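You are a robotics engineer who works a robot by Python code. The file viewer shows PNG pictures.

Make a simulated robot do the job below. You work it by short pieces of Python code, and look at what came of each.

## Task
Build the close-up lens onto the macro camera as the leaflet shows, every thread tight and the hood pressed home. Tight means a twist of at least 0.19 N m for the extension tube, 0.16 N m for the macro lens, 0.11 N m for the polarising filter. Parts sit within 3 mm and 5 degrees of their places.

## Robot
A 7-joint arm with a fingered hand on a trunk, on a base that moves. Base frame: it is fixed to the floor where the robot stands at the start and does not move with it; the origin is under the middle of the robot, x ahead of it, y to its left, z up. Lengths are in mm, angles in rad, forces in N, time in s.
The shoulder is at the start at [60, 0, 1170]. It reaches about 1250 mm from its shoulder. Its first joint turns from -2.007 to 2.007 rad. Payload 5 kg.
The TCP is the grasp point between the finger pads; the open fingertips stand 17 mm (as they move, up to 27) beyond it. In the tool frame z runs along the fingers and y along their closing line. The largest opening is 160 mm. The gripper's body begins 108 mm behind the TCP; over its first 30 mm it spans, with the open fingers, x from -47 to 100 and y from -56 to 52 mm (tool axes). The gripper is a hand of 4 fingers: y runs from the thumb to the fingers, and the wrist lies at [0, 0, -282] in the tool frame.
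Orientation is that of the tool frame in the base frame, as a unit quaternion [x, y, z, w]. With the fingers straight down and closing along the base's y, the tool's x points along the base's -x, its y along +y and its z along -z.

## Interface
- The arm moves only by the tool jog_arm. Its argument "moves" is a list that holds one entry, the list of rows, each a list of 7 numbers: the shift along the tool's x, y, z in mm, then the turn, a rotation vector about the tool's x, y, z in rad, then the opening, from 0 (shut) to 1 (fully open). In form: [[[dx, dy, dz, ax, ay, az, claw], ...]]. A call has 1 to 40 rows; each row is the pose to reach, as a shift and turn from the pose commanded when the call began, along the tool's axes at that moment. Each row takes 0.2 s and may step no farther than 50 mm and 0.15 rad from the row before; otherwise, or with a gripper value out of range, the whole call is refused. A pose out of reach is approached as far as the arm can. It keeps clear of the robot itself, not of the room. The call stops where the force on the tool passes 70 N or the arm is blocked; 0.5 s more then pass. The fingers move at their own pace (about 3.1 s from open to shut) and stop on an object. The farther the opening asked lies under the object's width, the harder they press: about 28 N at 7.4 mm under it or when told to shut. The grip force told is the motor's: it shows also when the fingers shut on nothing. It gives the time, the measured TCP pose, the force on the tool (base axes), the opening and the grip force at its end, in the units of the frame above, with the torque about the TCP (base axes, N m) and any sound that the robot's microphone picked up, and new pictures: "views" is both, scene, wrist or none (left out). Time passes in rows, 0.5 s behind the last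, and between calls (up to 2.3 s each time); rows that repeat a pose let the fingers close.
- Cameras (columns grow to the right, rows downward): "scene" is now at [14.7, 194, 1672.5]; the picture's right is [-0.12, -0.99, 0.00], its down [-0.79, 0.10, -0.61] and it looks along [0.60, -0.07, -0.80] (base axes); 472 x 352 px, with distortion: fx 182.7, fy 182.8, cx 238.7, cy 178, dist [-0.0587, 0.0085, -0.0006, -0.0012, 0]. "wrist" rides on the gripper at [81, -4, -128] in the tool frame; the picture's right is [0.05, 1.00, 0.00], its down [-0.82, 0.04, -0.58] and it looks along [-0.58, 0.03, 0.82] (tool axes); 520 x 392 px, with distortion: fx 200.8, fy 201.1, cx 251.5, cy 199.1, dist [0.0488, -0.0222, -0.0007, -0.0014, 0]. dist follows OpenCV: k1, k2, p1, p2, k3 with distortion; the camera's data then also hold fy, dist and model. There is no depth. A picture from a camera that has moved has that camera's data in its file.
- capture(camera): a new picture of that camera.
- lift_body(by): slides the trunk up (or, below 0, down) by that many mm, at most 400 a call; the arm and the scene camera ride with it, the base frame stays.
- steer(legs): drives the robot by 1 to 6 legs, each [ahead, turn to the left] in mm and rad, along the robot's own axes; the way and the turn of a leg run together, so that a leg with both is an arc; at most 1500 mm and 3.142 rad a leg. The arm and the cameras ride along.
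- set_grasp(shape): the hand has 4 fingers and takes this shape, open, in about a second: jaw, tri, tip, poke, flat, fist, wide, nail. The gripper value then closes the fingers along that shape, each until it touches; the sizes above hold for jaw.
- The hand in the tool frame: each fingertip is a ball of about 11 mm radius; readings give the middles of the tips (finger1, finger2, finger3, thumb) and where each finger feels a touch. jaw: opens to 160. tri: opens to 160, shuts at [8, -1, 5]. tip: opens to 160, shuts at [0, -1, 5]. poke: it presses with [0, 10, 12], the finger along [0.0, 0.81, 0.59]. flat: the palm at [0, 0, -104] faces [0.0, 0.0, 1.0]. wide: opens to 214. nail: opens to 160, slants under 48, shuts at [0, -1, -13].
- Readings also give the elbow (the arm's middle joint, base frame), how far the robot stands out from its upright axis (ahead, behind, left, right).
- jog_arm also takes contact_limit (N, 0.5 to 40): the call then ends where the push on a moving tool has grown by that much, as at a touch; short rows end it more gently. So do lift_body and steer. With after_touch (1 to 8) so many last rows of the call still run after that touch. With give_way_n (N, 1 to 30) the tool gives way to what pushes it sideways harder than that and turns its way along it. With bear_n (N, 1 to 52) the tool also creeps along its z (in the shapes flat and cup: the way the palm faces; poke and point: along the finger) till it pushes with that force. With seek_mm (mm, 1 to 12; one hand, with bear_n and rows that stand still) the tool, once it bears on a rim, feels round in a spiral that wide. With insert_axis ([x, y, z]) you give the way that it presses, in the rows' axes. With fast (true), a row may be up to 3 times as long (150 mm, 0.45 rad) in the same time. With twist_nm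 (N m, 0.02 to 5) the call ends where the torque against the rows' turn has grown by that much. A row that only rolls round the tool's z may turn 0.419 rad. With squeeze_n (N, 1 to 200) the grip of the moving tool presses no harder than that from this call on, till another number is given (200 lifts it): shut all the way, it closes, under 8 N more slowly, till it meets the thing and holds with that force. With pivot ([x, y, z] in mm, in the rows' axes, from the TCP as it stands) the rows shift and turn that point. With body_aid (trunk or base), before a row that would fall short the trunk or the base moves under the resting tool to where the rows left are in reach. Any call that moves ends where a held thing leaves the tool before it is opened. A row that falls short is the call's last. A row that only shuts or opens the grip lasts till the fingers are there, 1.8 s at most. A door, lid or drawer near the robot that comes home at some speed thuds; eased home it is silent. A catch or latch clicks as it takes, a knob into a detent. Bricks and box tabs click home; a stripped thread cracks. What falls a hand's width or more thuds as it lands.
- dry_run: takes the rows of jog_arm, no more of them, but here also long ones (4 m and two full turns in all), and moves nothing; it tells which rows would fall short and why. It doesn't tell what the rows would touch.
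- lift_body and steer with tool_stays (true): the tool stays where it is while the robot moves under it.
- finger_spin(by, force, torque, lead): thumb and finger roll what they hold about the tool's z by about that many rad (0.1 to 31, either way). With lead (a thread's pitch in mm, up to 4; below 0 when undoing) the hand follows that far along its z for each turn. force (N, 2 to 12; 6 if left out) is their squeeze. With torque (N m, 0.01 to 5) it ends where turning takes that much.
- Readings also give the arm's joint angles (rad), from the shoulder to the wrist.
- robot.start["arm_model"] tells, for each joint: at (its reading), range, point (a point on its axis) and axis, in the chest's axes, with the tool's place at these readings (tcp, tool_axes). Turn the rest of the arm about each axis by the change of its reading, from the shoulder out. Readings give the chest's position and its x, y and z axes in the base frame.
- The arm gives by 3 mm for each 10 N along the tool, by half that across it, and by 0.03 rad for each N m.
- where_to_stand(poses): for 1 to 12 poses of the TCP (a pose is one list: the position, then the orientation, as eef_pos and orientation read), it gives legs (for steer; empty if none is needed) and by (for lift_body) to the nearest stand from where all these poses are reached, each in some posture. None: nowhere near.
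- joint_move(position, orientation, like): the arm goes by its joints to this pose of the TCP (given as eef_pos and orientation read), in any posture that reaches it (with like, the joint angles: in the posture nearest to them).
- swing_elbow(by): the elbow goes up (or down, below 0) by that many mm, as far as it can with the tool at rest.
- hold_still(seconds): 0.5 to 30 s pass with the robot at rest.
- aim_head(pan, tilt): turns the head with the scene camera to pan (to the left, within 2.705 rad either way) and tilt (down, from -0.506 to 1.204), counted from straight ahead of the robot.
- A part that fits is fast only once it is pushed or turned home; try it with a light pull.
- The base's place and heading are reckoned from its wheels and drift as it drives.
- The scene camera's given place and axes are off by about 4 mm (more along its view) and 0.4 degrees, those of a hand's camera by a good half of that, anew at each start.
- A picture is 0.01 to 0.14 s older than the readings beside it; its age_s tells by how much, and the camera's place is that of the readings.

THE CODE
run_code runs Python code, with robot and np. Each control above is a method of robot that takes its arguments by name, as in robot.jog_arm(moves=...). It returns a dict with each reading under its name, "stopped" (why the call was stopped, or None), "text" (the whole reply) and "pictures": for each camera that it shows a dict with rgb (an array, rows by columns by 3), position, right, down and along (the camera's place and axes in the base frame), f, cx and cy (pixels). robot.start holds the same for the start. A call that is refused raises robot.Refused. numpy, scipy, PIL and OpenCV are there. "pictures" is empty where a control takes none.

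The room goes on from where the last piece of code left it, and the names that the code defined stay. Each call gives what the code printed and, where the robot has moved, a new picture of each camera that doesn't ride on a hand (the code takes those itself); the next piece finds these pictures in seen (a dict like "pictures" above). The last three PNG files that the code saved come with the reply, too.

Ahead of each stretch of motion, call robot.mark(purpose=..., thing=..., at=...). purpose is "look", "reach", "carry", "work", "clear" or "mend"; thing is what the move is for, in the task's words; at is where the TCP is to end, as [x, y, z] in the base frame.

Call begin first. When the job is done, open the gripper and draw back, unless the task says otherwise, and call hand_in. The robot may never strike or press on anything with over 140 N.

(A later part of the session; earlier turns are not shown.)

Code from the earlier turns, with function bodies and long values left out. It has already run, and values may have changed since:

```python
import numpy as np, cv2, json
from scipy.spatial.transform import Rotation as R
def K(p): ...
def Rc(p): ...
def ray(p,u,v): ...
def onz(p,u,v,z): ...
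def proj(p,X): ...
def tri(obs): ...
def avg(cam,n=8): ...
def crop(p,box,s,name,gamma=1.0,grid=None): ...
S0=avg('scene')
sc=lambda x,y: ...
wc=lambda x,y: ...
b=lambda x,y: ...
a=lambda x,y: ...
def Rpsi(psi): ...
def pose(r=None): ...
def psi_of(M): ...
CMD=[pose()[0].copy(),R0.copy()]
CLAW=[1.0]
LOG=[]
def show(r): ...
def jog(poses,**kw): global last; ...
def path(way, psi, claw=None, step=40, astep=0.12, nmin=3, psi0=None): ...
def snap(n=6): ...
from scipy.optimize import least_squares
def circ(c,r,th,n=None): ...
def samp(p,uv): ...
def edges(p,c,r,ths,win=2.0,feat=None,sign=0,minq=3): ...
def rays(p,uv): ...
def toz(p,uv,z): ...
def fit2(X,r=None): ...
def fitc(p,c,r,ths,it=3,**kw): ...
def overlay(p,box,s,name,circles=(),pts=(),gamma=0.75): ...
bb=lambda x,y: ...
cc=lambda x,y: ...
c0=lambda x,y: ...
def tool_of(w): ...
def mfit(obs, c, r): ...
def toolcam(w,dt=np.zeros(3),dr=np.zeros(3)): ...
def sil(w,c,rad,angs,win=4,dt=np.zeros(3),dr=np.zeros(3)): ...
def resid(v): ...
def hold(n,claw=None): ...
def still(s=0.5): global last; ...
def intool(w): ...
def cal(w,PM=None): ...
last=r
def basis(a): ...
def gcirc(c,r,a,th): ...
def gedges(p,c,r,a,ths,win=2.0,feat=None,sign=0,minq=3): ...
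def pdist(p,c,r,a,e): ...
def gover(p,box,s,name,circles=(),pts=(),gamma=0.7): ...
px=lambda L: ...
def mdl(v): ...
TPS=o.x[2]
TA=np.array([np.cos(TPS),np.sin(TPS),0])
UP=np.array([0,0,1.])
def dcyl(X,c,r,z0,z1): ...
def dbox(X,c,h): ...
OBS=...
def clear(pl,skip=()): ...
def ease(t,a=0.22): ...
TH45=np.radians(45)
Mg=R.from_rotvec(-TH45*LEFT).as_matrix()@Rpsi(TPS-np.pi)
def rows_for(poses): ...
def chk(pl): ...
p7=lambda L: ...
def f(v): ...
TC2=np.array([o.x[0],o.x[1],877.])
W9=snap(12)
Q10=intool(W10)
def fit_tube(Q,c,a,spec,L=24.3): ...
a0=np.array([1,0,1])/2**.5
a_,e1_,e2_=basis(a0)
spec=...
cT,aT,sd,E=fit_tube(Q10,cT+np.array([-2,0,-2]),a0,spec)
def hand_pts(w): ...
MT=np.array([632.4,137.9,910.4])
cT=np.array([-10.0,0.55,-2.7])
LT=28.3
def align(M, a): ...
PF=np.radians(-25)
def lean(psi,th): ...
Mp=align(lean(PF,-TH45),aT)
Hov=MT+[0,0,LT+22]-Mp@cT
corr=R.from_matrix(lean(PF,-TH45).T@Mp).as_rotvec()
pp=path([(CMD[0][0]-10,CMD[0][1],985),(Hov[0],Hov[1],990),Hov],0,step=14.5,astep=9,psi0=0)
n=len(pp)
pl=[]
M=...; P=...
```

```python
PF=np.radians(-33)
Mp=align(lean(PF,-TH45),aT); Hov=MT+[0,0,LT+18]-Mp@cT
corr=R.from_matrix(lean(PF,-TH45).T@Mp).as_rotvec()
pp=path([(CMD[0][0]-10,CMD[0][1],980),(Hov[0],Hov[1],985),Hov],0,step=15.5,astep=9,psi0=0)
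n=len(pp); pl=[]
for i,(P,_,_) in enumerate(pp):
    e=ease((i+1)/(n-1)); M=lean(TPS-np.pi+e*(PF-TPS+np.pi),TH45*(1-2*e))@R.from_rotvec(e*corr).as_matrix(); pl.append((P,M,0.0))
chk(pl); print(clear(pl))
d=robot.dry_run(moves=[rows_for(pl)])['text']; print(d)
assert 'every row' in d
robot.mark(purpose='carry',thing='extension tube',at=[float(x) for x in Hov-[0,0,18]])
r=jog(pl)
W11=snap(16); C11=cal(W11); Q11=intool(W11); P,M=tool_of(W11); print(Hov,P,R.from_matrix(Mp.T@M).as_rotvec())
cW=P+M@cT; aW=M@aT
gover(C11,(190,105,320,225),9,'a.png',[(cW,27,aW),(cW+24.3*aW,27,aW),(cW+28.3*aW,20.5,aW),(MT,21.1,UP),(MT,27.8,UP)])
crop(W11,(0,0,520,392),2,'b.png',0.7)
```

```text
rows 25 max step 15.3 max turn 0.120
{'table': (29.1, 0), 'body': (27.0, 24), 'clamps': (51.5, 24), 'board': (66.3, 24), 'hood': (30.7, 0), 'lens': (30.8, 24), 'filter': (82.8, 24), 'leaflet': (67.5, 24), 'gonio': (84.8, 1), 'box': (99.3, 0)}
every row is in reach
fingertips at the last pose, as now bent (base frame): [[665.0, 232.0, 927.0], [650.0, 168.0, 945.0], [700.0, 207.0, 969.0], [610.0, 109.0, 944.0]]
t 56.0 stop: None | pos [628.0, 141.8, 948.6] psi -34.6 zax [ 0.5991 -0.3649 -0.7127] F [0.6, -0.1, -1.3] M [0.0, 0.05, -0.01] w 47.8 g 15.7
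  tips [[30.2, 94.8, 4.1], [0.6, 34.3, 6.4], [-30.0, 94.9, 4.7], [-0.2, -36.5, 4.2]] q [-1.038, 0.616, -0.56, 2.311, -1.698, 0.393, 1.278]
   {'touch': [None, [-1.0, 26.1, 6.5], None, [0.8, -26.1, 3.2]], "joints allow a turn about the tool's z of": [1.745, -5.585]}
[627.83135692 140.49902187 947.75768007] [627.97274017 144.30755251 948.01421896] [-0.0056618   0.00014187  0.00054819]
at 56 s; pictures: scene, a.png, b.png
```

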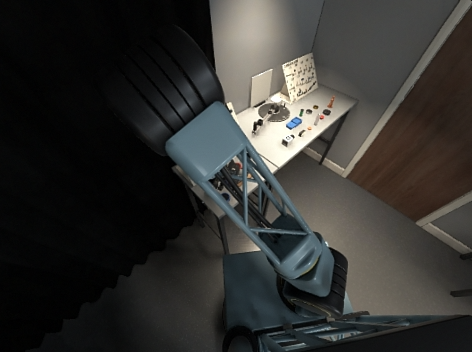

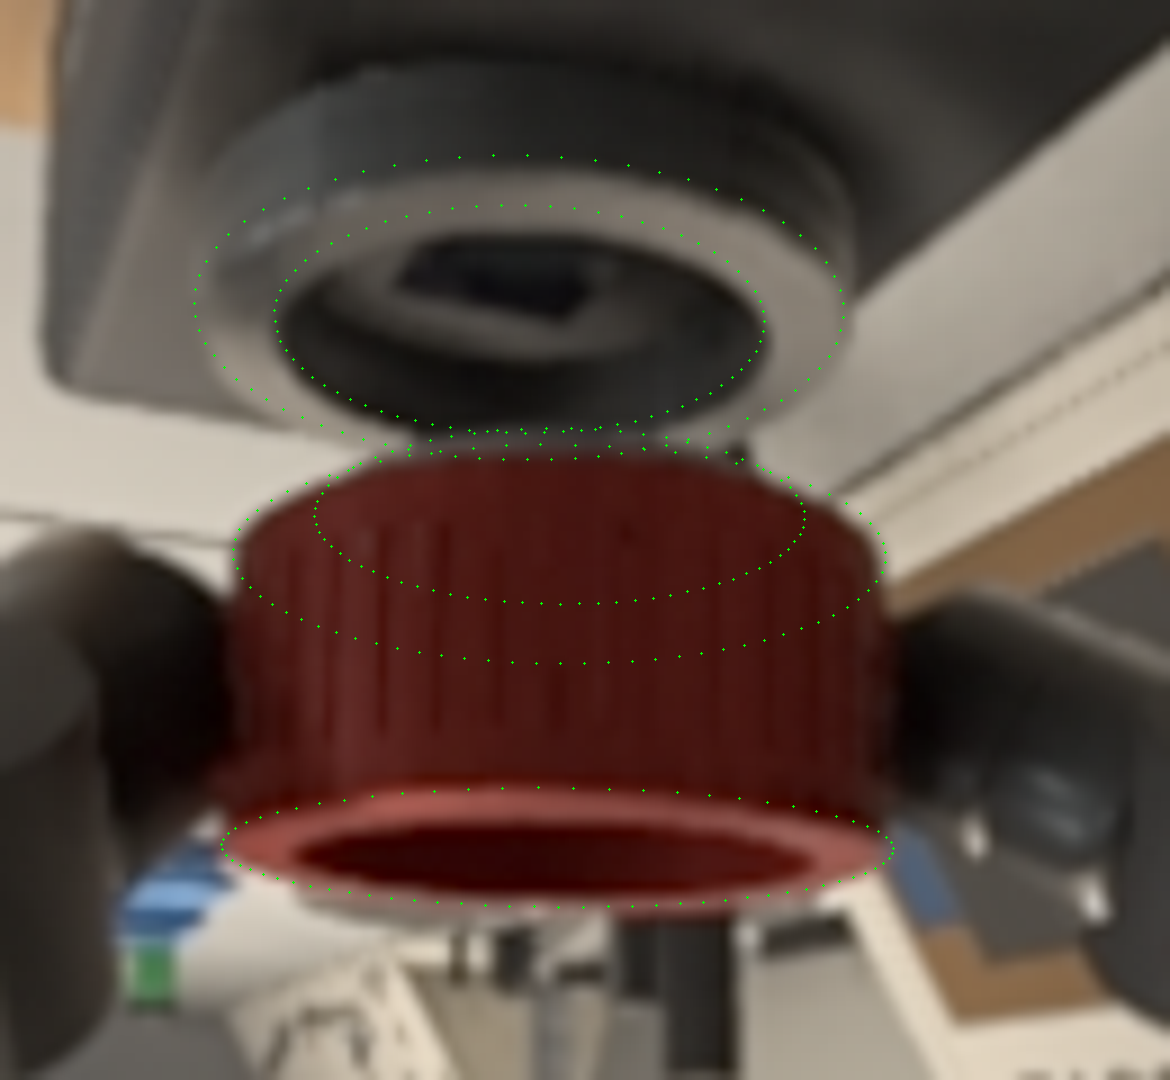

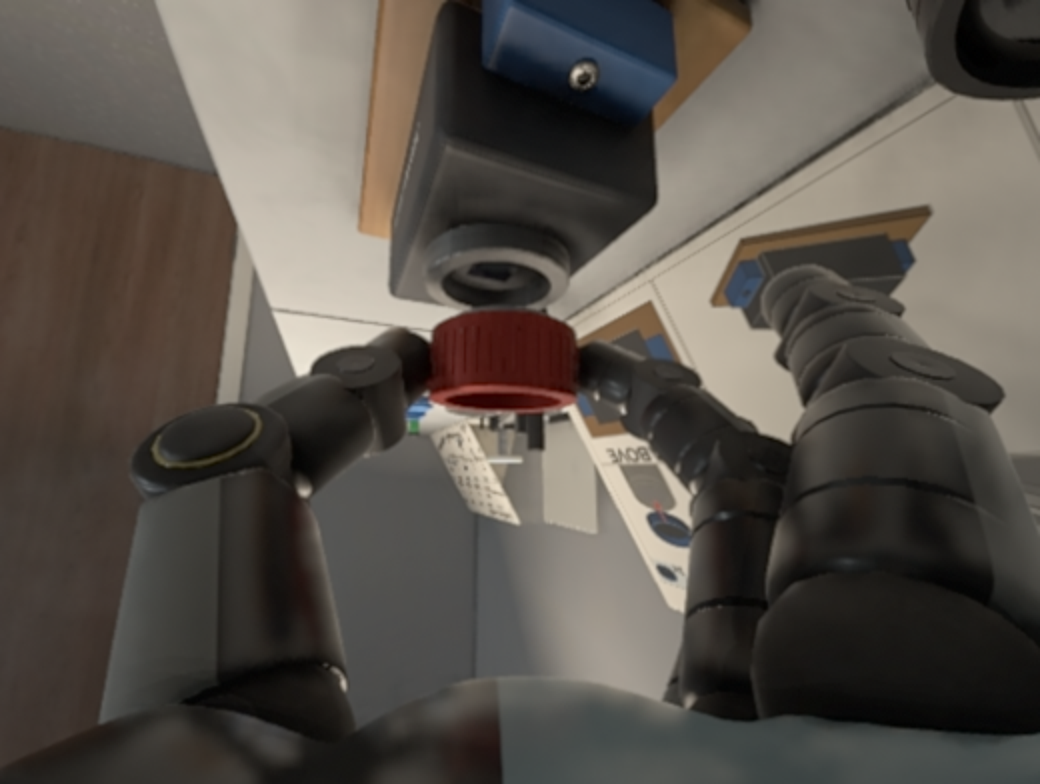

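```python
def fit_ring(Q,c,a,spec,free_axis=False,wins=(4,2.5,1.5),prior=None):
    c=np.array(c,float); a=np.array(a,float)/np.linalg.norm(a)
    for win in wins:
        E=[(s,r_,gedges(Q,c+s*a,r_,a,th,win=win,feat=ft,sign=sg,minq=1.5)) for s,r_,th,ft,sg in spec]
        _,e1,e2=basis(a)
        def f(v):
            aa=a+(v[3]*e1+v[4]*e2 if free_axis else 0); aa=aa/np.linalg.norm(aa)
            return np.concatenate([pdist(Q,v[:3]+s*aa,r_,aa,e) for s,r_,e in E if len(e)]+([prior(v[:3])] if prior else []))
        o=least_squares(f,[*c,0,0] if free_axis else c,loss='soft_l1',f_scale=.25); c=o.x[:3]
        if free_axis: a=a+o.x[3]*e1+o.x[4]*e2; a/=np.linalg.norm(a)
    return c,a,np.std(o.fun),[e for _,_,e in E]
GR=[.33,.33,.33]
hd=np.degrees(PF)   # far side angle for a = UP
near=lambda w:np.arange(hd+180-w,hd+180+w+1,6)
mc,ma,sd,Em=fit_ring(C11,MT+[0,0,1.5],UP,[(0,21.14,near(145),GR,1)]); print('mount',mc.round(2),sd)
mc2,ma2,sd,_=fit_ring(C11,mc,UP,[(0,21.14,near(145),GR,1)],free_axis=True,wins=(2,)); print('mount free',mc2.round(2),ma2.round(4),sd)
tc,ta,sd,Et=fit_ring(C11,cW,-aW,[(0,20.95,np.arange(0,360,6),[1,0,0],1)],wins=(2,1.5)); print('tube inner',tc.round(2),sd)
tc2,ta2,sd,Et2=fit_ring(C11,cW,-aW,[(0,20.95,np.arange(0,360,6),[1,0,0],1),(-24.0,26.6,near(80),[1,-.5,-.5],-1)],free_axis=True,wins=(2,1.5)); print('tube free',tc2.round(2),ta2.round(4),sd,'prior',cW.round(2),-aW.round(4))
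FW=np.array([np.cos(PF),np.sin(PF),0]); LF=np.cross(UP,FW)
for nm,t in (('inner',tc),('free',tc2),('prior',cW)): print(nm,'mount-tube fwd %.2f left %.2f dz %.2f'%((mc-t)@FW,(mc-t)@LF,(mc-t)[2]))
print('MT-prior',(MT-cW)@FW,(MT-cW)@LF)
gover(C11,(205,110,300,215),11,'a.png',[(tc2,20.95,ta2),(tc2,26.6,ta2),(tc2-24*ta2,26.6,ta2),(mc,21.14,UP),(mc,27.8,UP)],Em+Et2,gamma=0.55)
```

```text
mount [632.72 138.05 912.2 ] 0.21437983230084112
mount free [631.78 138.63 912.65] [ 0.0125 -0.009   0.9999] 0.13801696936733251
tube inner [634.08 140.5  957.23] 0.3572281686025244
tube free [631.33 142.12 957.74] [ 0.009  -0.0209  0.9997] 0.3914215096760747 prior [632.53 141.69 956.96] [-0.0024 -0.0037  1.    ]
inner mount-tube fwd 0.20 left -2.80 dz -45.03
free mount-tube fwd 3.38 left -2.66 dz -45.54
prior mount-tube fwd 2.14 left -2.95 dz -44.75
MT-prior 1.9563645370169649 -3.2502950715474714
at 56 s; pictures: a.png
```

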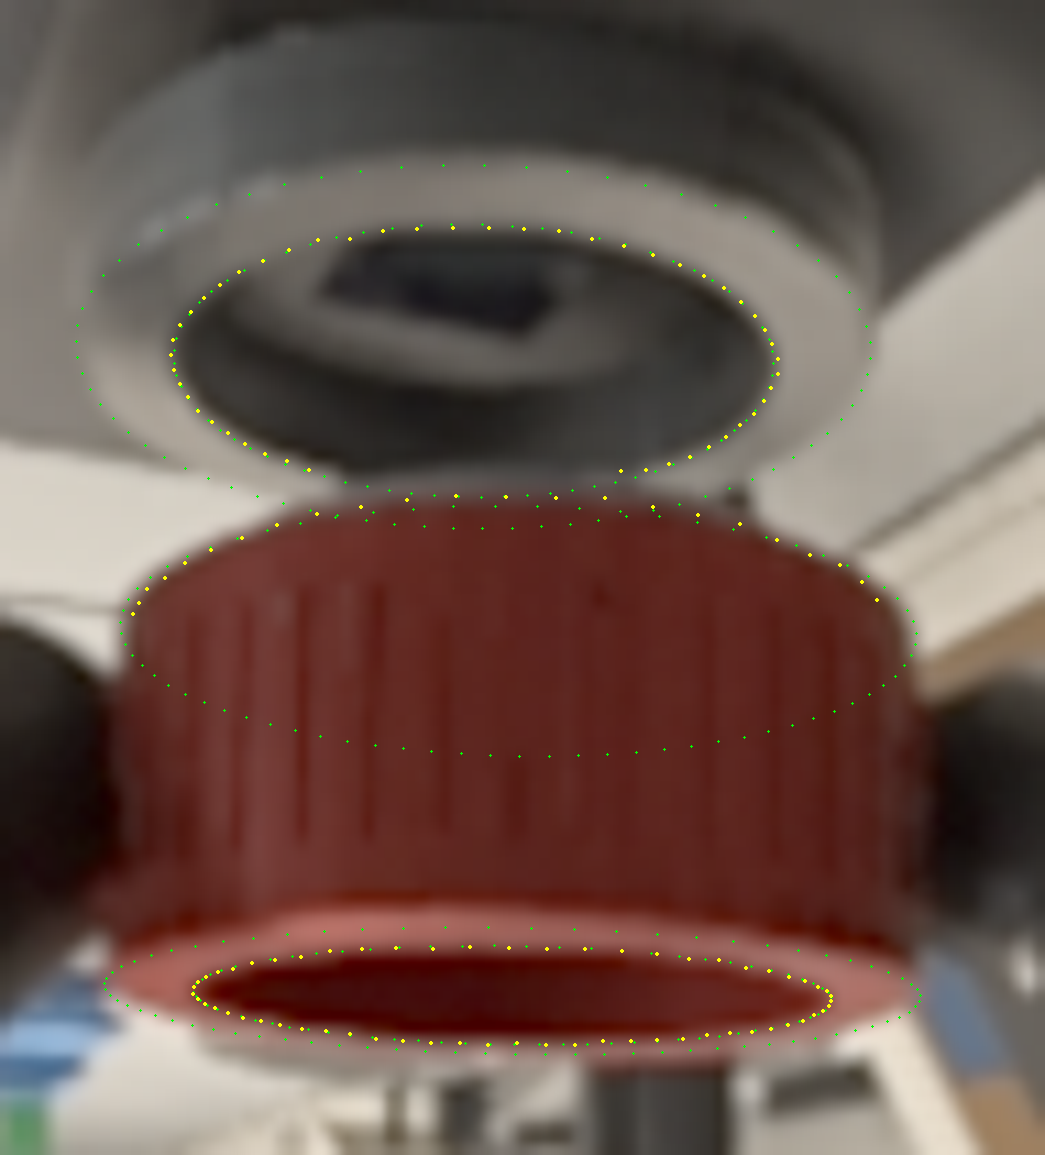

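```python
A=CMD[0]+1.7*FW-2.8*LF
pl=[(CMD[0]+0.7*(A-CMD[0])-[0,0,3],Mp,0.),(A-[0,0,7],Mp,0.),(A-[0,0,10.5],Mp,0.),(A-[0,0,13],Mp,0.)]+[(A-[0,0,13+1.2*i],Mp,0.) for i in range(1,8)]
Z0=CMD[0][2]
r=jog(pl,contact_limit=2.5)
W12=snap(16); C12=cal(W12); P,M=tool_of(W12); print(A,P,'dz',P[2]-tool_of(W11)[0][2])
cW=P+M@cT; aW=M@aT
gover(C12,(205,120,300,220),11,'a.png',[(cW,27,aW),(cW+24.3*aW,27,aW),(mc,21.14,UP),(mc,27.8,UP)],gamma=0.55)
```

```text
t 58.4 stop: stopped in row 10: the force on the tool changed by as much as was asked; the commanded pose now lies on the row's line, as far along as the tool got | pos [627.2, 138.2, 929.8] psi -34.6 zax [ 0.5991 -0.3649 -0.7127] F [-1.0, 0.1, 0.5] M [-0.08, 0.05, 0.03] w 48.4 g 16.3
  tips [[30.2, 94.8, 4.1], [0.6, 34.3, 6.4], [-30.0, 94.9, 4.7], [-0.2, -36.5, 4.2]] q [-1.014, 0.651, -0.538, 2.311, -1.777, 0.398, 1.368]
   {'touch': [None, [-1.0, 26.1, 6.1], None, [0.9, -27.3, 3.0]], "joints allow a turn about the tool's z of": [1.745, -5.585], 'stopped in row 10': "the force on the tool changed by as much as was asked; the commanded pose now lies on the row's line, as far along as the tool got"}
[627.73210759 137.22485792 947.75768007] [628.44934715 140.11413317 932.07278041] dz -15.941438552818
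at 58 s; pictures: scene, a.png
```

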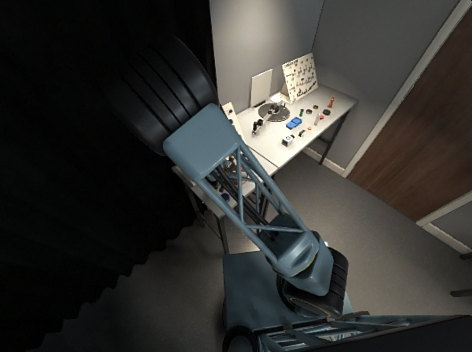

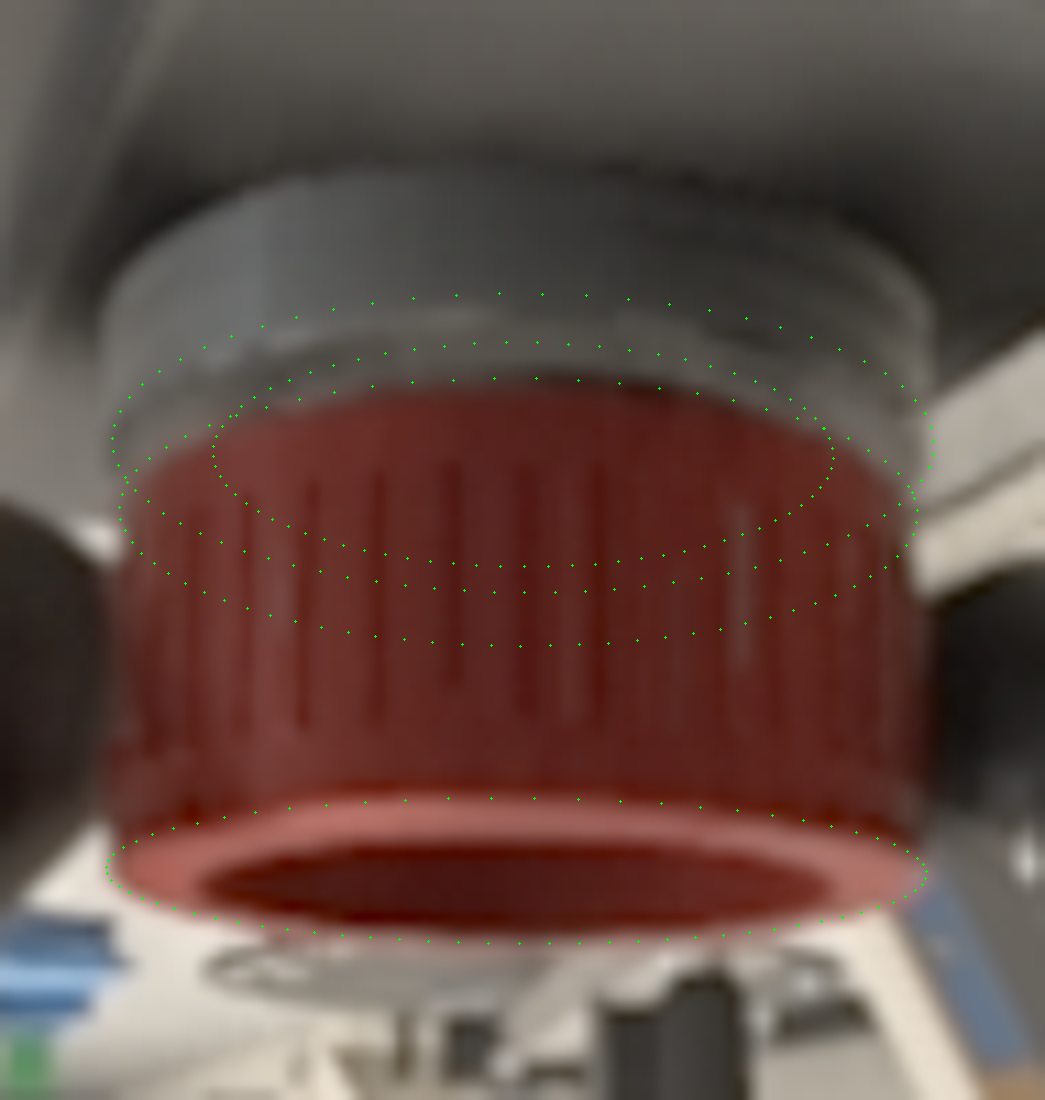

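```python
CMD[0]=np.array([A[0],A[1],last['eef_pos'][2]-0.5]); CMD[1]=Mp.copy()
Mu=Rpsi(PF); pin0=CMD[0]+Mp@np.array([0,0,5.]); pin1=np.array([632.3,136.5,927.7])
rv=R.from_matrix(Mp.T@Mu).as_rotvec(); n=9
pl=hold(1,0.46)
for i in range(1,n+1):
    e=ease(i/n,.3); M=Mp@R.from_rotvec(e*rv).as_matrix(); pl.append((pin0+e*(pin1-pin0)-M@np.array([0,0,5.]),M,0.46))
chk(pl); print(pin0,clear(pl))
d=robot.dry_run(moves=[rows_for(pl)])['text']; print(d)
assert 'every row' in d
robot.mark(purpose='mend',thing='extension tube',at=[float(x) for x in pl[-1][0]])
r=jog(pl)
W13=snap(16); C13=cal(W13); Q13=intool(W13); print(tool_of(W13)[0])
ZT=np.array([0,0,1.]); c=np.array([0,0,-6.])
gover(Q13,(200,130,310,240),10,'a.png',[(c,21,ZT),(c,27,ZT),(c+24.3*ZT,27,ZT)],gamma=0.6)
crop(W13,(0,0,520,392),2,'b.png',0.7)
```

```text
rows 10 max step 0.9 max turn 0.123
[630.72104542 135.3979263  925.73228764] {'table': (55.9, 0), 'body': (10.8, 0), 'clamps': (36.7, 0), 'board': (57.2, 0), 'hood': (119.0, 2), 'lens': (18.7, 0), 'filter': (64.4, 0), 'leaflet': (42.5, 9), 'gonio': (303.9, 9), 'box': (358.0, 9)}
every row is in reach
fingertips at the last pose, as now bent (base frame): [[659.0, 233.0, 930.0], [651.0, 166.0, 928.0], [710.0, 200.0, 930.0], [612.0, 106.0, 930.0]]
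t 62.5 stop: None | pos [633.2, 136.4, 933.6] psi -33.0 zax [ 8.0e-04 -4.4e-03 -1.0e+00] F [-0.5, 1.0, 0.2] M [-0.04, 0.0, -0.01] w 73.2 g 0.1
  tips [[29.6, 124.2, -14.6], [0.1, 47.1, 5.8], [-29.9, 123.8, -15.3], [-0.8, -48.8, 4.5]] q [-0.023, 0.562, 0.264, 2.005, -0.257, 0.606, -0.536]
   {"joints allow a turn about the tool's z of": [4.712, -3.142]}
[633.70612589 137.31529283 934.09805974]
at 62 s; pictures: scene, a.png, b.png
```

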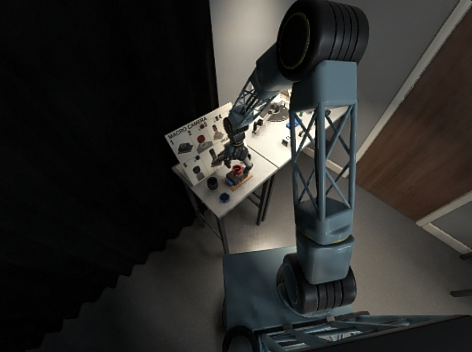

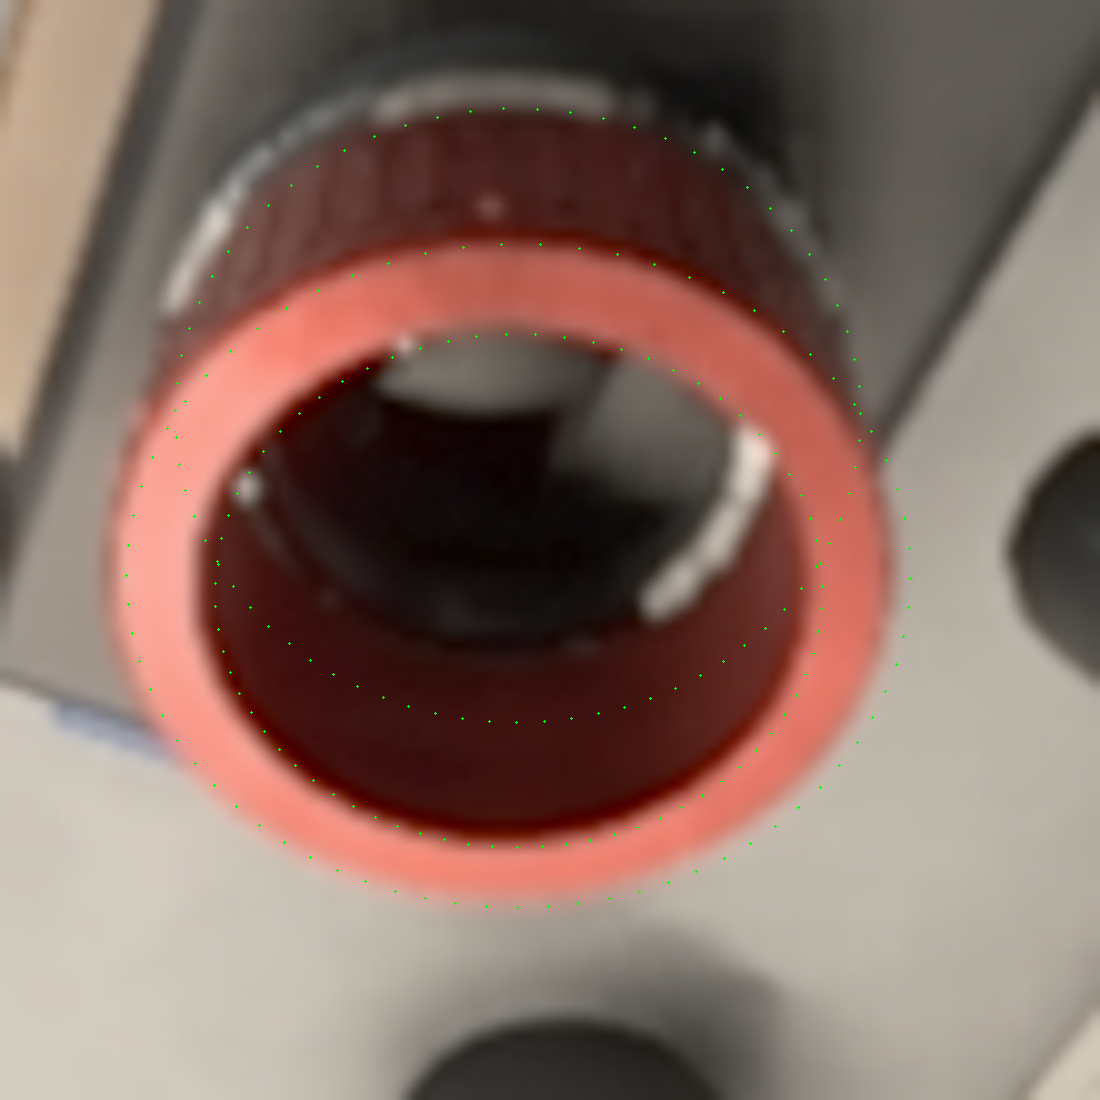

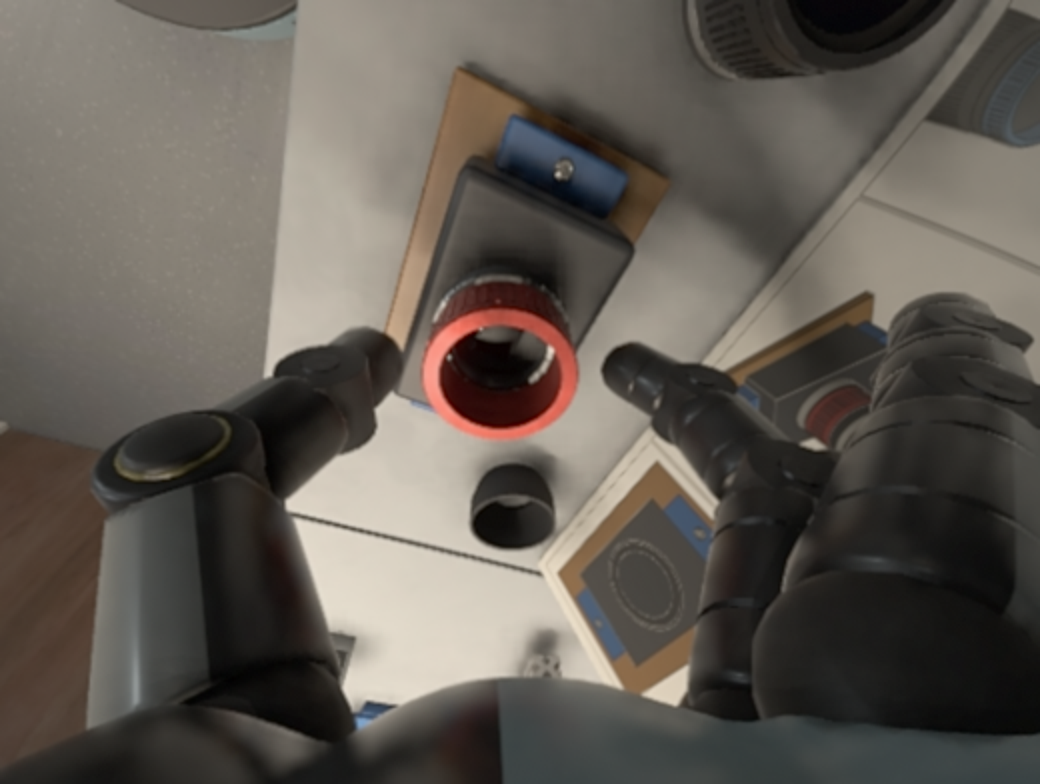

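```python
RED=[1,-.5,-.5]
def tube_in_tool(w,c,free=True):
    Q=intool(w)
    spec=[(0,20.9,np.arange(0,360,5),[1,0,0],1),(0,26.75,np.arange(100,261,5),[0,.5,.5],1)]
    c1,a1,sd,E=fit_ring(Q,c,ZT,spec[:1]); 
    c2,a2,sd2,E=fit_ring(Q,c1,ZT,spec[:1],free_axis=True,wins=(1.5,1.5))
    P,M=tool_of(w)
    print('fixed',c1.round(2),'%.2f'%sd,'free',c2.round(2),a2.round(4),'%.2f'%sd2,'world',(P+M@c1).round(2),(M@a2).round(4))
    return c1,a2,E
c13,a13,E=tube_in_tool(W13,[0,-1,-6])
gover(Q13,(200,130,310,240),10,'a.png',[(c13,20.9,ZT),(c13,26.8,ZT),(c13+24.3*ZT,26.8,ZT),(c13+28*ZT,28.6,ZT)],E,gamma=0.6)
```

```text
fixed [ 1.27 -1.2  -7.48] 0.21 free [ 1.46 -1.2  -7.84] [ 0.0104 -0.0034  0.9999] 0.21 world [631.99 137.02 941.58] [-1.110e-02 -4.000e-04 -9.999e-01]
at 62 s; pictures: a.png
```

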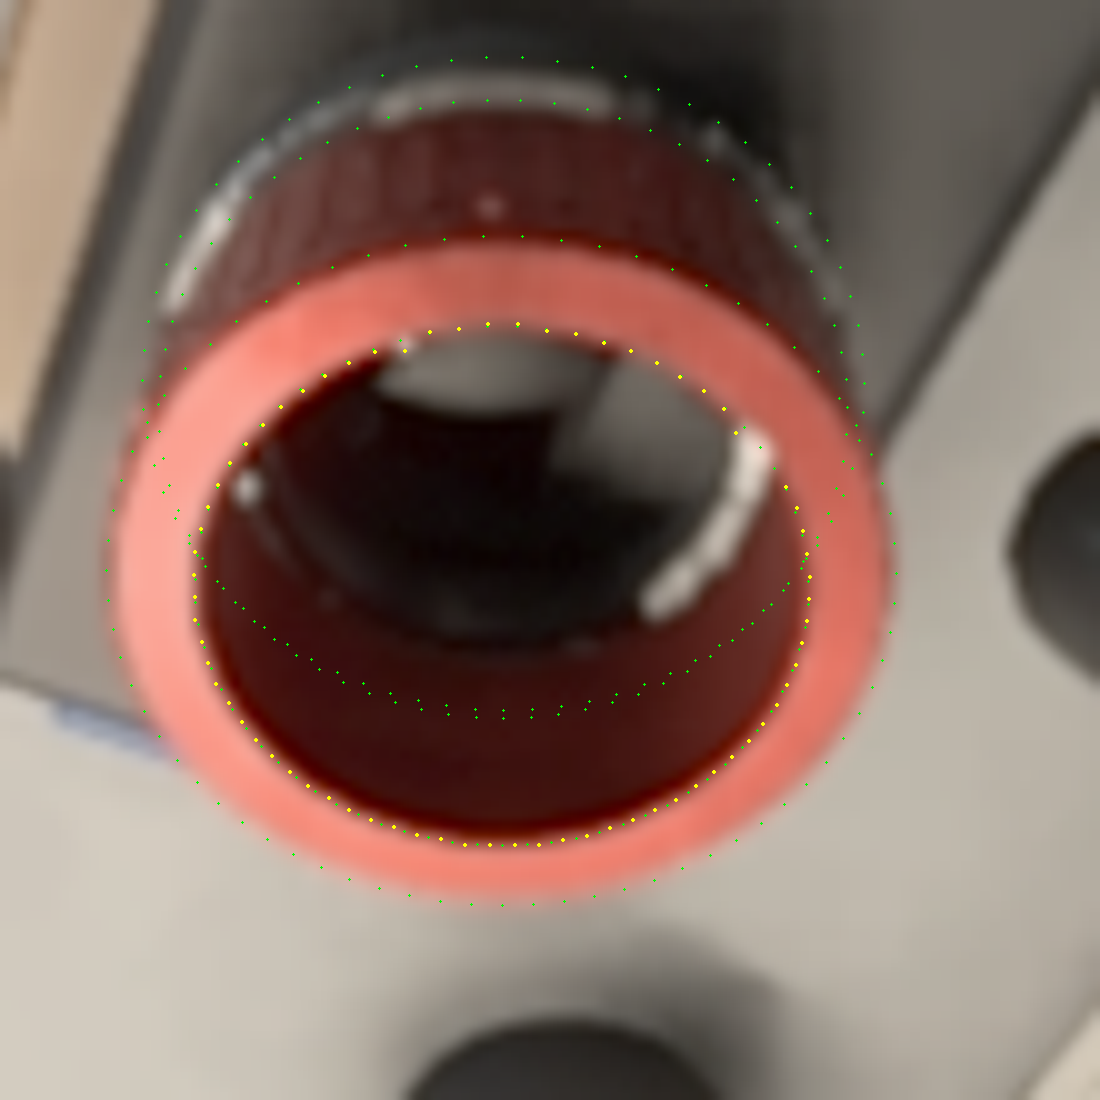

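```python
robot.mark(purpose='work',thing='extension tube',at=[632.,137.,931.])
Pc=CMD[0]+Mu@np.array([0.7,-1.0,0])
r=jog([(Pc,Mu,0.38),(Pc,Mu,0.0),(Pc,Mu,0.0),(Pc,Mu,0.0)],squeeze_n=10)
W14=snap(8); c14,a14,E=tube_in_tool(W14,[0,0,-7])
```

```text
t 64.7 stop: None | pos [631.4, 136.9, 932.7] psi -33.0 zax [ 8.0e-04 -4.4e-03 -1.0e+00] F [-0.6, -0.8, 0.7] M [-0.05, 0.04, 0.06] w 48.4 g 10.0
  tips [[29.3, 104.0, 0.3], [-0.3, 33.9, 6.6], [-29.3, 103.6, 0.8], [0.4, -38.3, 4.5]] q [-0.023, 0.562, 0.264, 2.007, -0.257, 0.602, -0.534]
   {'mean force': [-0.1, -0.53, 0.39], 'touch': [None, [-0.9, 26.4, 5.8], None, [0.8, -26.7, 4.2]], "joints allow a turn about the tool's z of": [4.712, -3.142]}
fixed [ 0.32 -0.51 -7.71] 0.20 free [ 0.58 -0.51 -8.19] [ 0.0137 -0.0063  0.9999] 0.19 world [630.47 136.49 940.9 ] [-0.0138 -0.003  -0.9999]
at 65 s; pictures: scene
```

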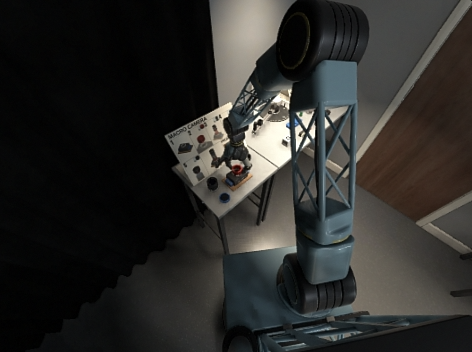

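```python
def turn(ang,step=0.16,pre=0,claw=None,pivot=None,post=0,**kw):
    # roll about the tool's z (positive = clockwise seen from above)
    global last
    c=CLAW[0] if claw is None else claw
    n=int(np.ceil(abs(ang)/step/0.88)) if abs(ang)>4*step else int(np.ceil(abs(ang)/step))
    A=[ang*(ease(i/n,0.12) if abs(ang)>4*step else i/n) for i in range(1,n+1)]
    rows=[[0,0,0,0,0,0,c]]*pre+[[0,0,0,0,0,float(a),c] for a in A]+[[0,0,0,0,0,float(ang),c]]*post
    if pivot is not None: kw['pivot']=pivot
    r=robot.jog_arm(moves=[rows],**kw); last=r; LOG.append(r); CLAW[0]=c
    P,M=pose(r)
    CMD[1]=Rpsi(psi_of(CMD[1])-ang) if r['stopped'] is None else Rpsi(psi_of(M))
    if 'bear_n' in kw: CMD[0][2]=P[2]
    show(r); return r
r=turn(3.2,pre=3,bear_n=3.5,twist_nm=0.13)
W15=snap(12); c15,a15,E=tube_in_tool(W15,[0,0,-7])
gover(intool(W15),(180,110,330,260),7,'a.png',[(c15,20.9,ZT)],gamma=0.6)
```

```text
t 70.2 stop: None | pos [631.2, 137.2, 932.4] psi 143.6 zax [ 0.0025  0.0013 -1.    ] F [-0.4, -2.6, 3.3] M [-0.02, 0.06, 0.04] w 48.7 g 10.1
  tips [[30.3, 99.2, 2.7], [0.1, 35.1, 6.7], [-29.7, 96.0, 3.9], [0.0, -36.0, 4.3]] q [-0.67, 0.616, -0.543, 2.011, 0.517, 0.649, 1.993]
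   {'touch': [None, [-1.3, 26.6, 5.4], None, [1.1, -26.5, 3.8]], "joints allow a turn about the tool's z of": [1.571, -6.283]}
fixed [ 0.55  0.88 -9.24] 0.20 free [ 0.27  0.92 -8.86] [-0.0156 -0.0035  0.9999] 0.24 world [631.05 134.77 941.11] [-0.0068  0.0124 -0.9999]
at 70 s; pictures: scene, a.png
```

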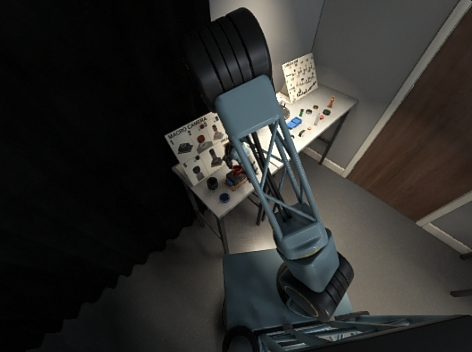

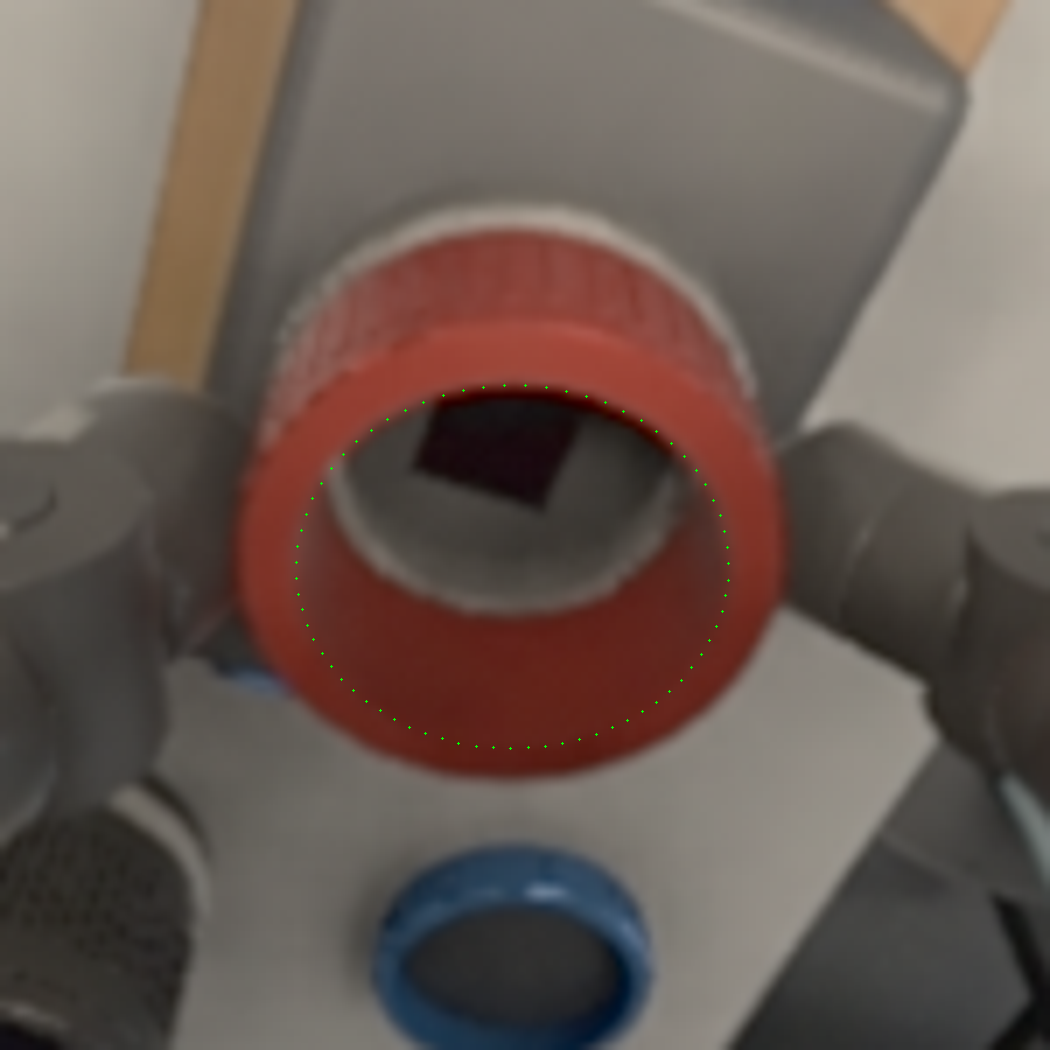

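```python
r=turn(1.2,bear_n=3.5,twist_nm=0.13,post=2)
W16=snap(12); c16,a16,E=tube_in_tool(W16,[0,0,-8])
gover(intool(W16),(180,110,330,260),7,'a.png',[(c16,20.9,ZT)],gamma=0.6)
```

```text
t 72.5 stop: None | pos [631.3, 136.8, 932.1] psi 74.9 zax [ 2.8e-03 -4.0e-04 -1.0e+00] F [-1.0, -0.3, 3.8] M [0.01, 0.03, 0.06] w 48.7 g 10.0
  tips [[30.3, 99.2, 2.7], [0.1, 35.1, 6.7], [-29.7, 96.0, 3.9], [0.0, -36.0, 4.3]] q [-0.874, 0.721, -0.822, 2.009, 0.78, 0.757, 2.979]
   {'mean force': [-0.36, -0.74, 4.21], 'touch': [None, [-1.0, 27.2, 5.8], None, [1.0, -25.8, 4.4]], "joints allow a turn about the tool's z of": [0.349, -6.283]}
fixed [ 0.58  0.66 -9.49] 0.14 free [ 0.67  0.67 -9.63] [ 0.0029 -0.0048  1.    ] 0.14 world [630.83 135.87 940.66] [ 0.0048 -0.0058 -1.    ]
at 73 s; pictures: scene, a.png
```

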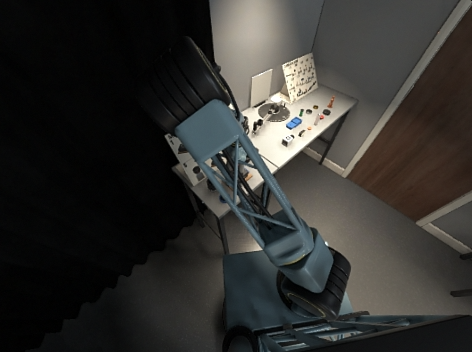

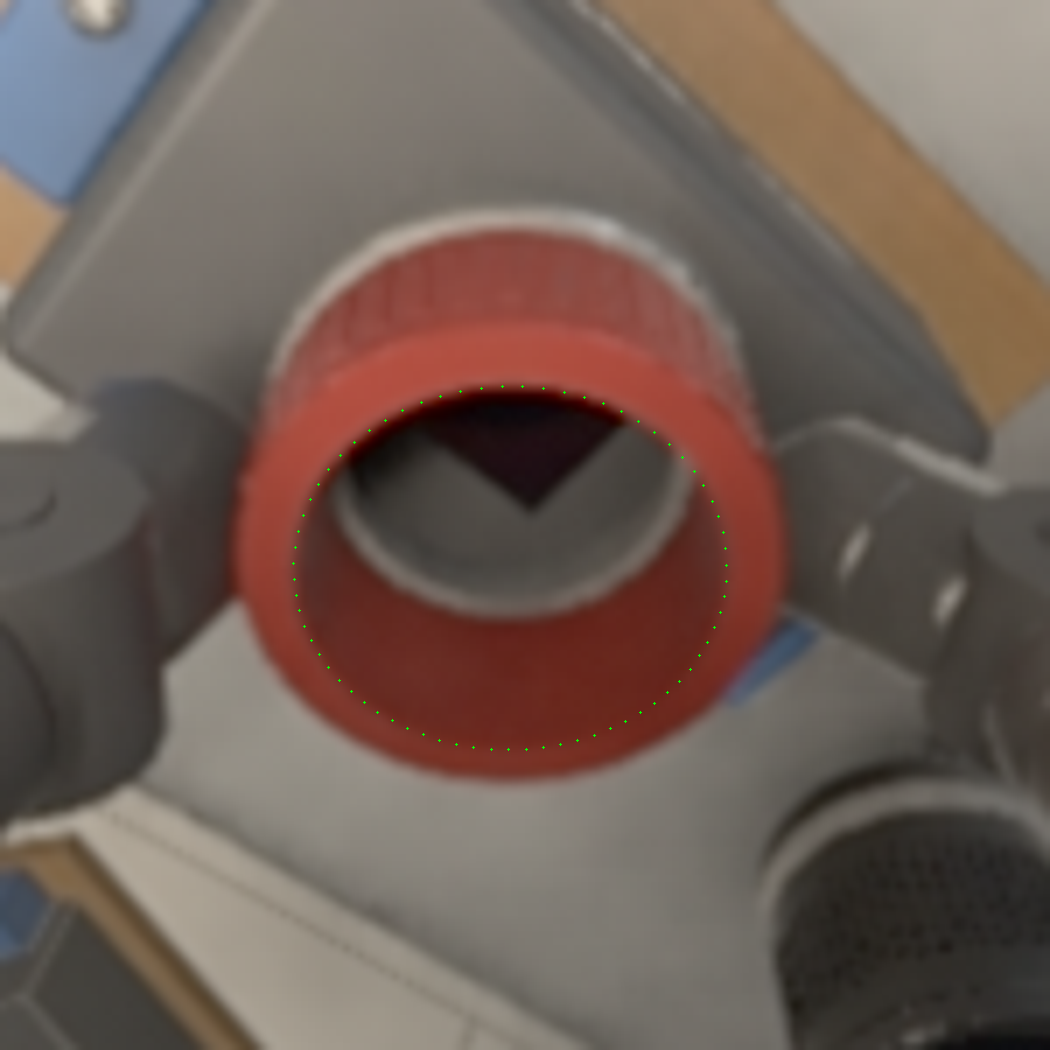

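```python
def unwind(ang,w=0.45,step=0.36,dz=0.0):
    global last
    n=int(np.ceil(abs(ang)/step/0.85))
    rows=[[0,0,0,0,0,0,w]]+[[0,0,0,0,0,float(-ang*ease(i/n,0.15)),w] for i in range(1,n+1)]
    r=robot.jog_arm(moves=[rows]); last=r; LOG.append(r); CLAW[0]=w
    CMD[1]=Rpsi(psi_of(CMD[1])+ang) if r['stopped'] is None else Rpsi(psi_of(pose(r)[1]))
    show(r); return r
r=unwind(4.4,0.43)
W17=snap(16); c17,a17,E=tube_in_tool(W17,[0,0,-8])
def shift(wa,wb,box):
    a=wa['rgb'].mean(2).astype(np.float32); b_=wb['rgb'].mean(2).astype(np.float32)
    x0,y0,x1,y1=box; Wm=np.array([[1,0,x0],[0,1,y0]],np.float32)
    res=cv2.matchTemplate(b_[y0-8:y1+8,x0-8:x1+8],a[y0:y1,x0:x1],cv2.TM_CCOEFF_NORMED); j,i=np.unravel_index(res.argmax(),res.shape); Wm[:,2]+=[i-8,j-8]
    cc_,Wm=cv2.findTransformECC(a[y0:y1,x0:x1].copy(),b_,Wm,cv2.MOTION_TRANSLATION,(3,100,1e-6),None,1)
    return (Wm[:,2]-[x0,y0]).round(2),round(cc_,3)
for nm,bx in (('body corner L',(222,72,248,98)),('body corner R',(303,112,328,135)),('screw',(272,75,292,95)),('tube',(222,190,280,222)),('tube top',(228,148,272,172))): print(nm,shift(W13,W17,bx))
crop(W17,(200,130,310,240),10,'a.png',0.6)
```

```text
t 77.2 stop: None | pos [631.9, 136.7, 930.7] psi -33.1 zax [ 0.  0. -1.] F [-0.3, -0.8, 0.3] M [0.0, 0.0, -0.03] w 68.6 g 0.1
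  tips [[29.7, 123.6, -15.2], [-1.1, 44.5, 5.6], [-30.4, 124.6, -15.6], [0.0, -46.4, 4.2]] q [-0.063, 0.56, 0.213, 2.009, -0.206, 0.59, -0.576]
   {"joints allow a turn about the tool's z of": [4.712, -3.142]}
fixed [ 0.53 -0.57 -9.46] 0.21 free [ 0.79 -0.56 -9.9 ] [ 0.0114 -0.0062  0.9999] 0.19 world [632.66 135.95 941.22] [-9.3e-03  7.0e-04 -1.0e+00]
body corner L (array([0.24, 1.73]), 0.998)
body corner R (array([0.85, 2.29]), 0.995)
screw (array([0.57, 1.66]), 0.934)
tube (array([0.71, 2.58]), 0.998)
tube top (array([0.56, 2.69]), 0.975)
at 77 s; pictures: scene, a.png
```

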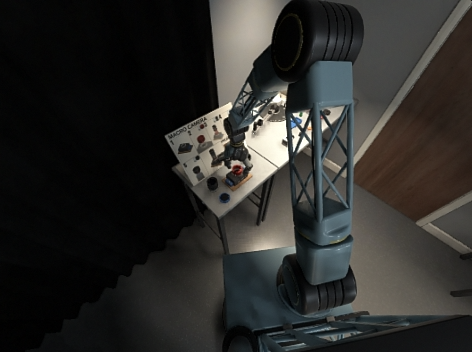

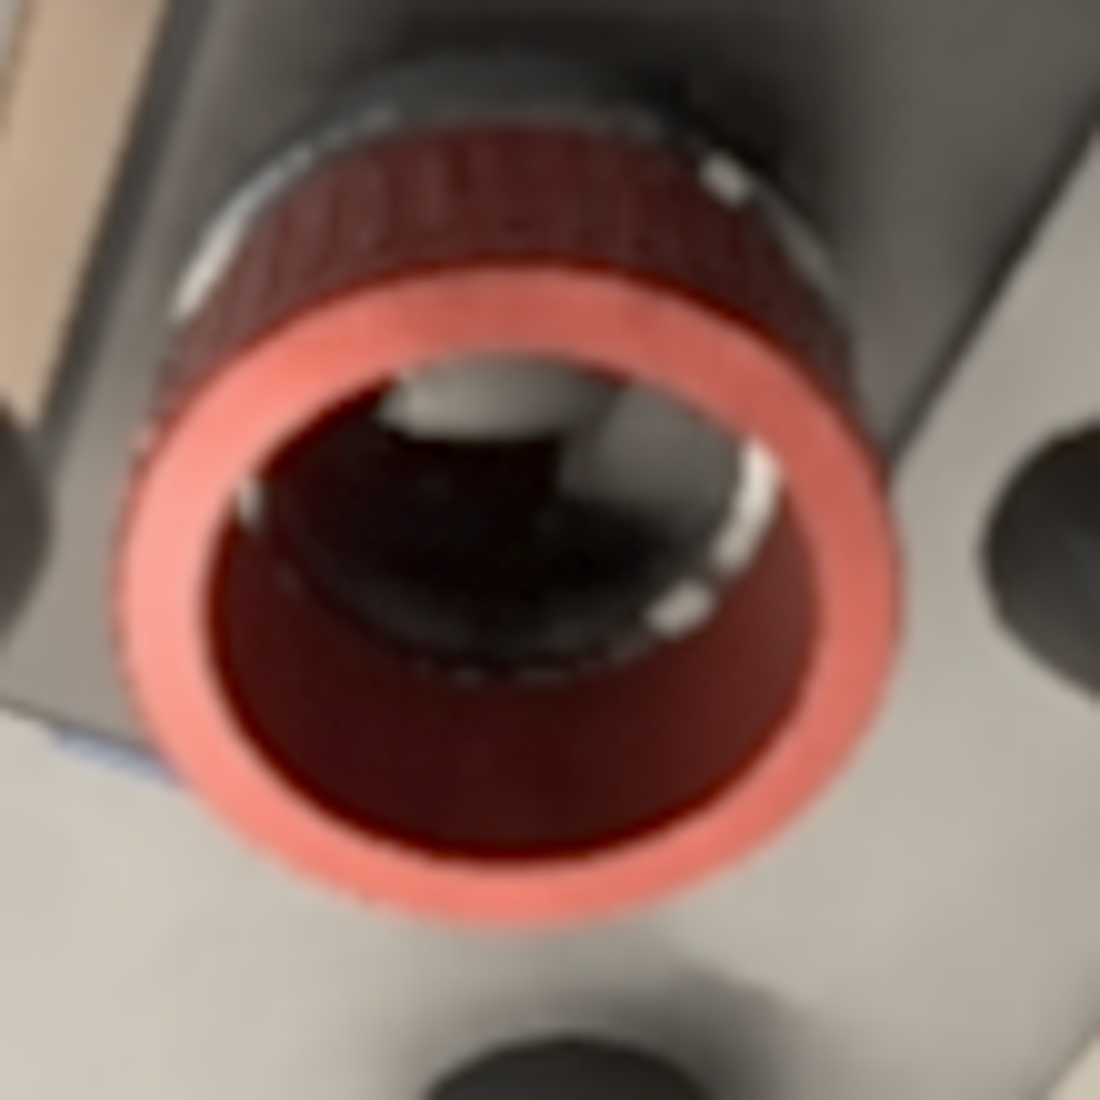

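```python
def descent(wa,wb,static,moving):
    Ca=cal(wa); Ra=Rc(Ca); oa=Ca['position']
    X=[];U=[]
    for bx,z in static:
        try: s,q=shift(wa,wb,bx)
        except Exception as e: continue
        if q<0.97: continue
        uv=np.array([(bx[0]+bx[2]-1)/2,(bx[1]+bx[3]-1)/2]); X.append(onz(Ca,*uv,z)); U.append(uv+s)
    X=np.array(X);U=np.array(U)
    def cam(v):
        q=dict(Ca); q['position']=oa+v[:3]; q['right'],q['down'],q['along']=Ra@R.from_rotvec(v[3:6]).as_matrix().T; return q
    o=least_squares(lambda v:np.r_[(proj(cam(v),X)-U).ravel()/0.1,v[3:]/0.006],np.zeros(6),loss='soft_l1')
    q=cam(o.x); print('camera moved',o.x.round(4),'n',len(X),'res px',(np.std(o.fun[:-3])*0.1).round(2))
    for bx,z in moving:
        s,_=shift(wa,wb,bx); uv=np.array([(bx[0]+bx[2]-1)/2,(bx[1]+bx[3]-1)/2]); Xm=onz(Ca,*uv,z)
        p0=proj(q,Xm)[0]; g=proj(q,Xm+[0,0,1])[0]-p0; d=uv+s-p0; print('  dz %.2f'%(d@g/(g@g)),'resid',d.round(2))
ST=[((222,28,242,46),855),((322,82,340,100),855),((226,72,244,90),902),((306,114,324,132),902),((274,77,290,93),882),((232,228,282,278),875),((262,275,282,295),853),((136,246,160,266),850),((420,140,445,165),935),((260,320,285,340),880),((194,190,212,208),902),((425,90,445,108),930)]
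MV=[((222,190,280,222),940),((228,148,272,172),940)]
descent(W13,W17,ST,MV); descent(W13,W14,ST,MV)
```

```text
camera moved [-9.7560e-01 -1.2456e+00 -1.6679e+00  9.6000e-03 -4.0000e-04 -2.3000e-03] n 8 res px 0.27
  dz 0.07 resid [-0.37  0.06]
  dz 0.43 resid [-0.56  0.3 ]
camera moved [-9.844e-01 -1.482e-01 -4.580e-02  7.000e-04  2.000e-04 -5.000e-04] n 7 res px 0.23
  dz 0.31 resid [0.01 0.26]
  dz 0.52 resid [-0.01  0.35]
at 77 s; pictures: none, as the robot has not moved
```

```python
def close(sq,shift_=(0,0,0),n=3):
    Pc=CMD[0]+CMD[1]@np.array(shift_,float)
    return jog([(Pc,CMD[1].copy(),0.0)]*n,squeeze_n=sq)
r=close(12,(0.0,-0.4,-1.5),2)
r=turn(4.35,step=0.2,pre=2,post=2,bear_n=5,twist_nm=0.13)
W18=snap(12); c18,a18,E=tube_in_tool(W18,[0,0,-8])
gover(intool(W18),(180,110,330,260),7,'a.png',[(c18,20.9,ZT)],gamma=0.6)
crop(W18,(0,0,520,392),2,'b.png',0.6)
```

```text
t 78.1 stop: None | pos [630.8, 136.2, 932.2] psi -33.0 zax [ 0.0038 -0.0011 -1.    ] F [-0.8, -0.7, 0.6] M [0.01, 0.03, 0.02] w 51.2 g 0.3
  tips [[29.7, 123.6, -15.2], [0.2, 36.1, 6.1], [-30.4, 124.6, -15.6], [-0.3, -39.5, 4.0]] q [-0.061, 0.559, 0.215, 2.011, -0.206, 0.592, -0.579]
   {'touch': [None, [-0.8, 26.1, 6.7], None, [-0.5, -27.1, 3.7]], "joints allow a turn about the tool's z of": [4.712, -3.142]}
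t 84.1 stop: None | pos [630.0, 136.2, 929.6] psi 77.7 zax [-0.0013  0.0016 -1.    ] F [-0.3, -0.8, 5.6] M [0.03, -0.02, 0.05] w 48.7 g 11.9
  tips [[30.0, 95.3, 3.9], [-0.1, 34.0, 6.6], [-30.7, 95.4, 4.0], [0.5, -35.5, 3.9]] q [-0.89, 0.738, -0.846, 2.007, 0.808, 0.773, 2.908]
   {'mean force': [-0.08, -0.9, 4.92], 'touch': [None, [0.2, 26.5, 6.2], None, [-0.5, -26.7, 3.7]], "joints allow a turn about the tool's z of": [0.349, -6.283]}
fixed [  0.85   0.6  -10.48] 0.16 free [  0.97   0.61 -10.68] [ 0.0069 -0.0056  1.    ] 0.15 world [631.6  136.43 941.15] [ 0.0032 -0.0069 -1.    ]
at 84 s; pictures: scene, a.png, b.png
```

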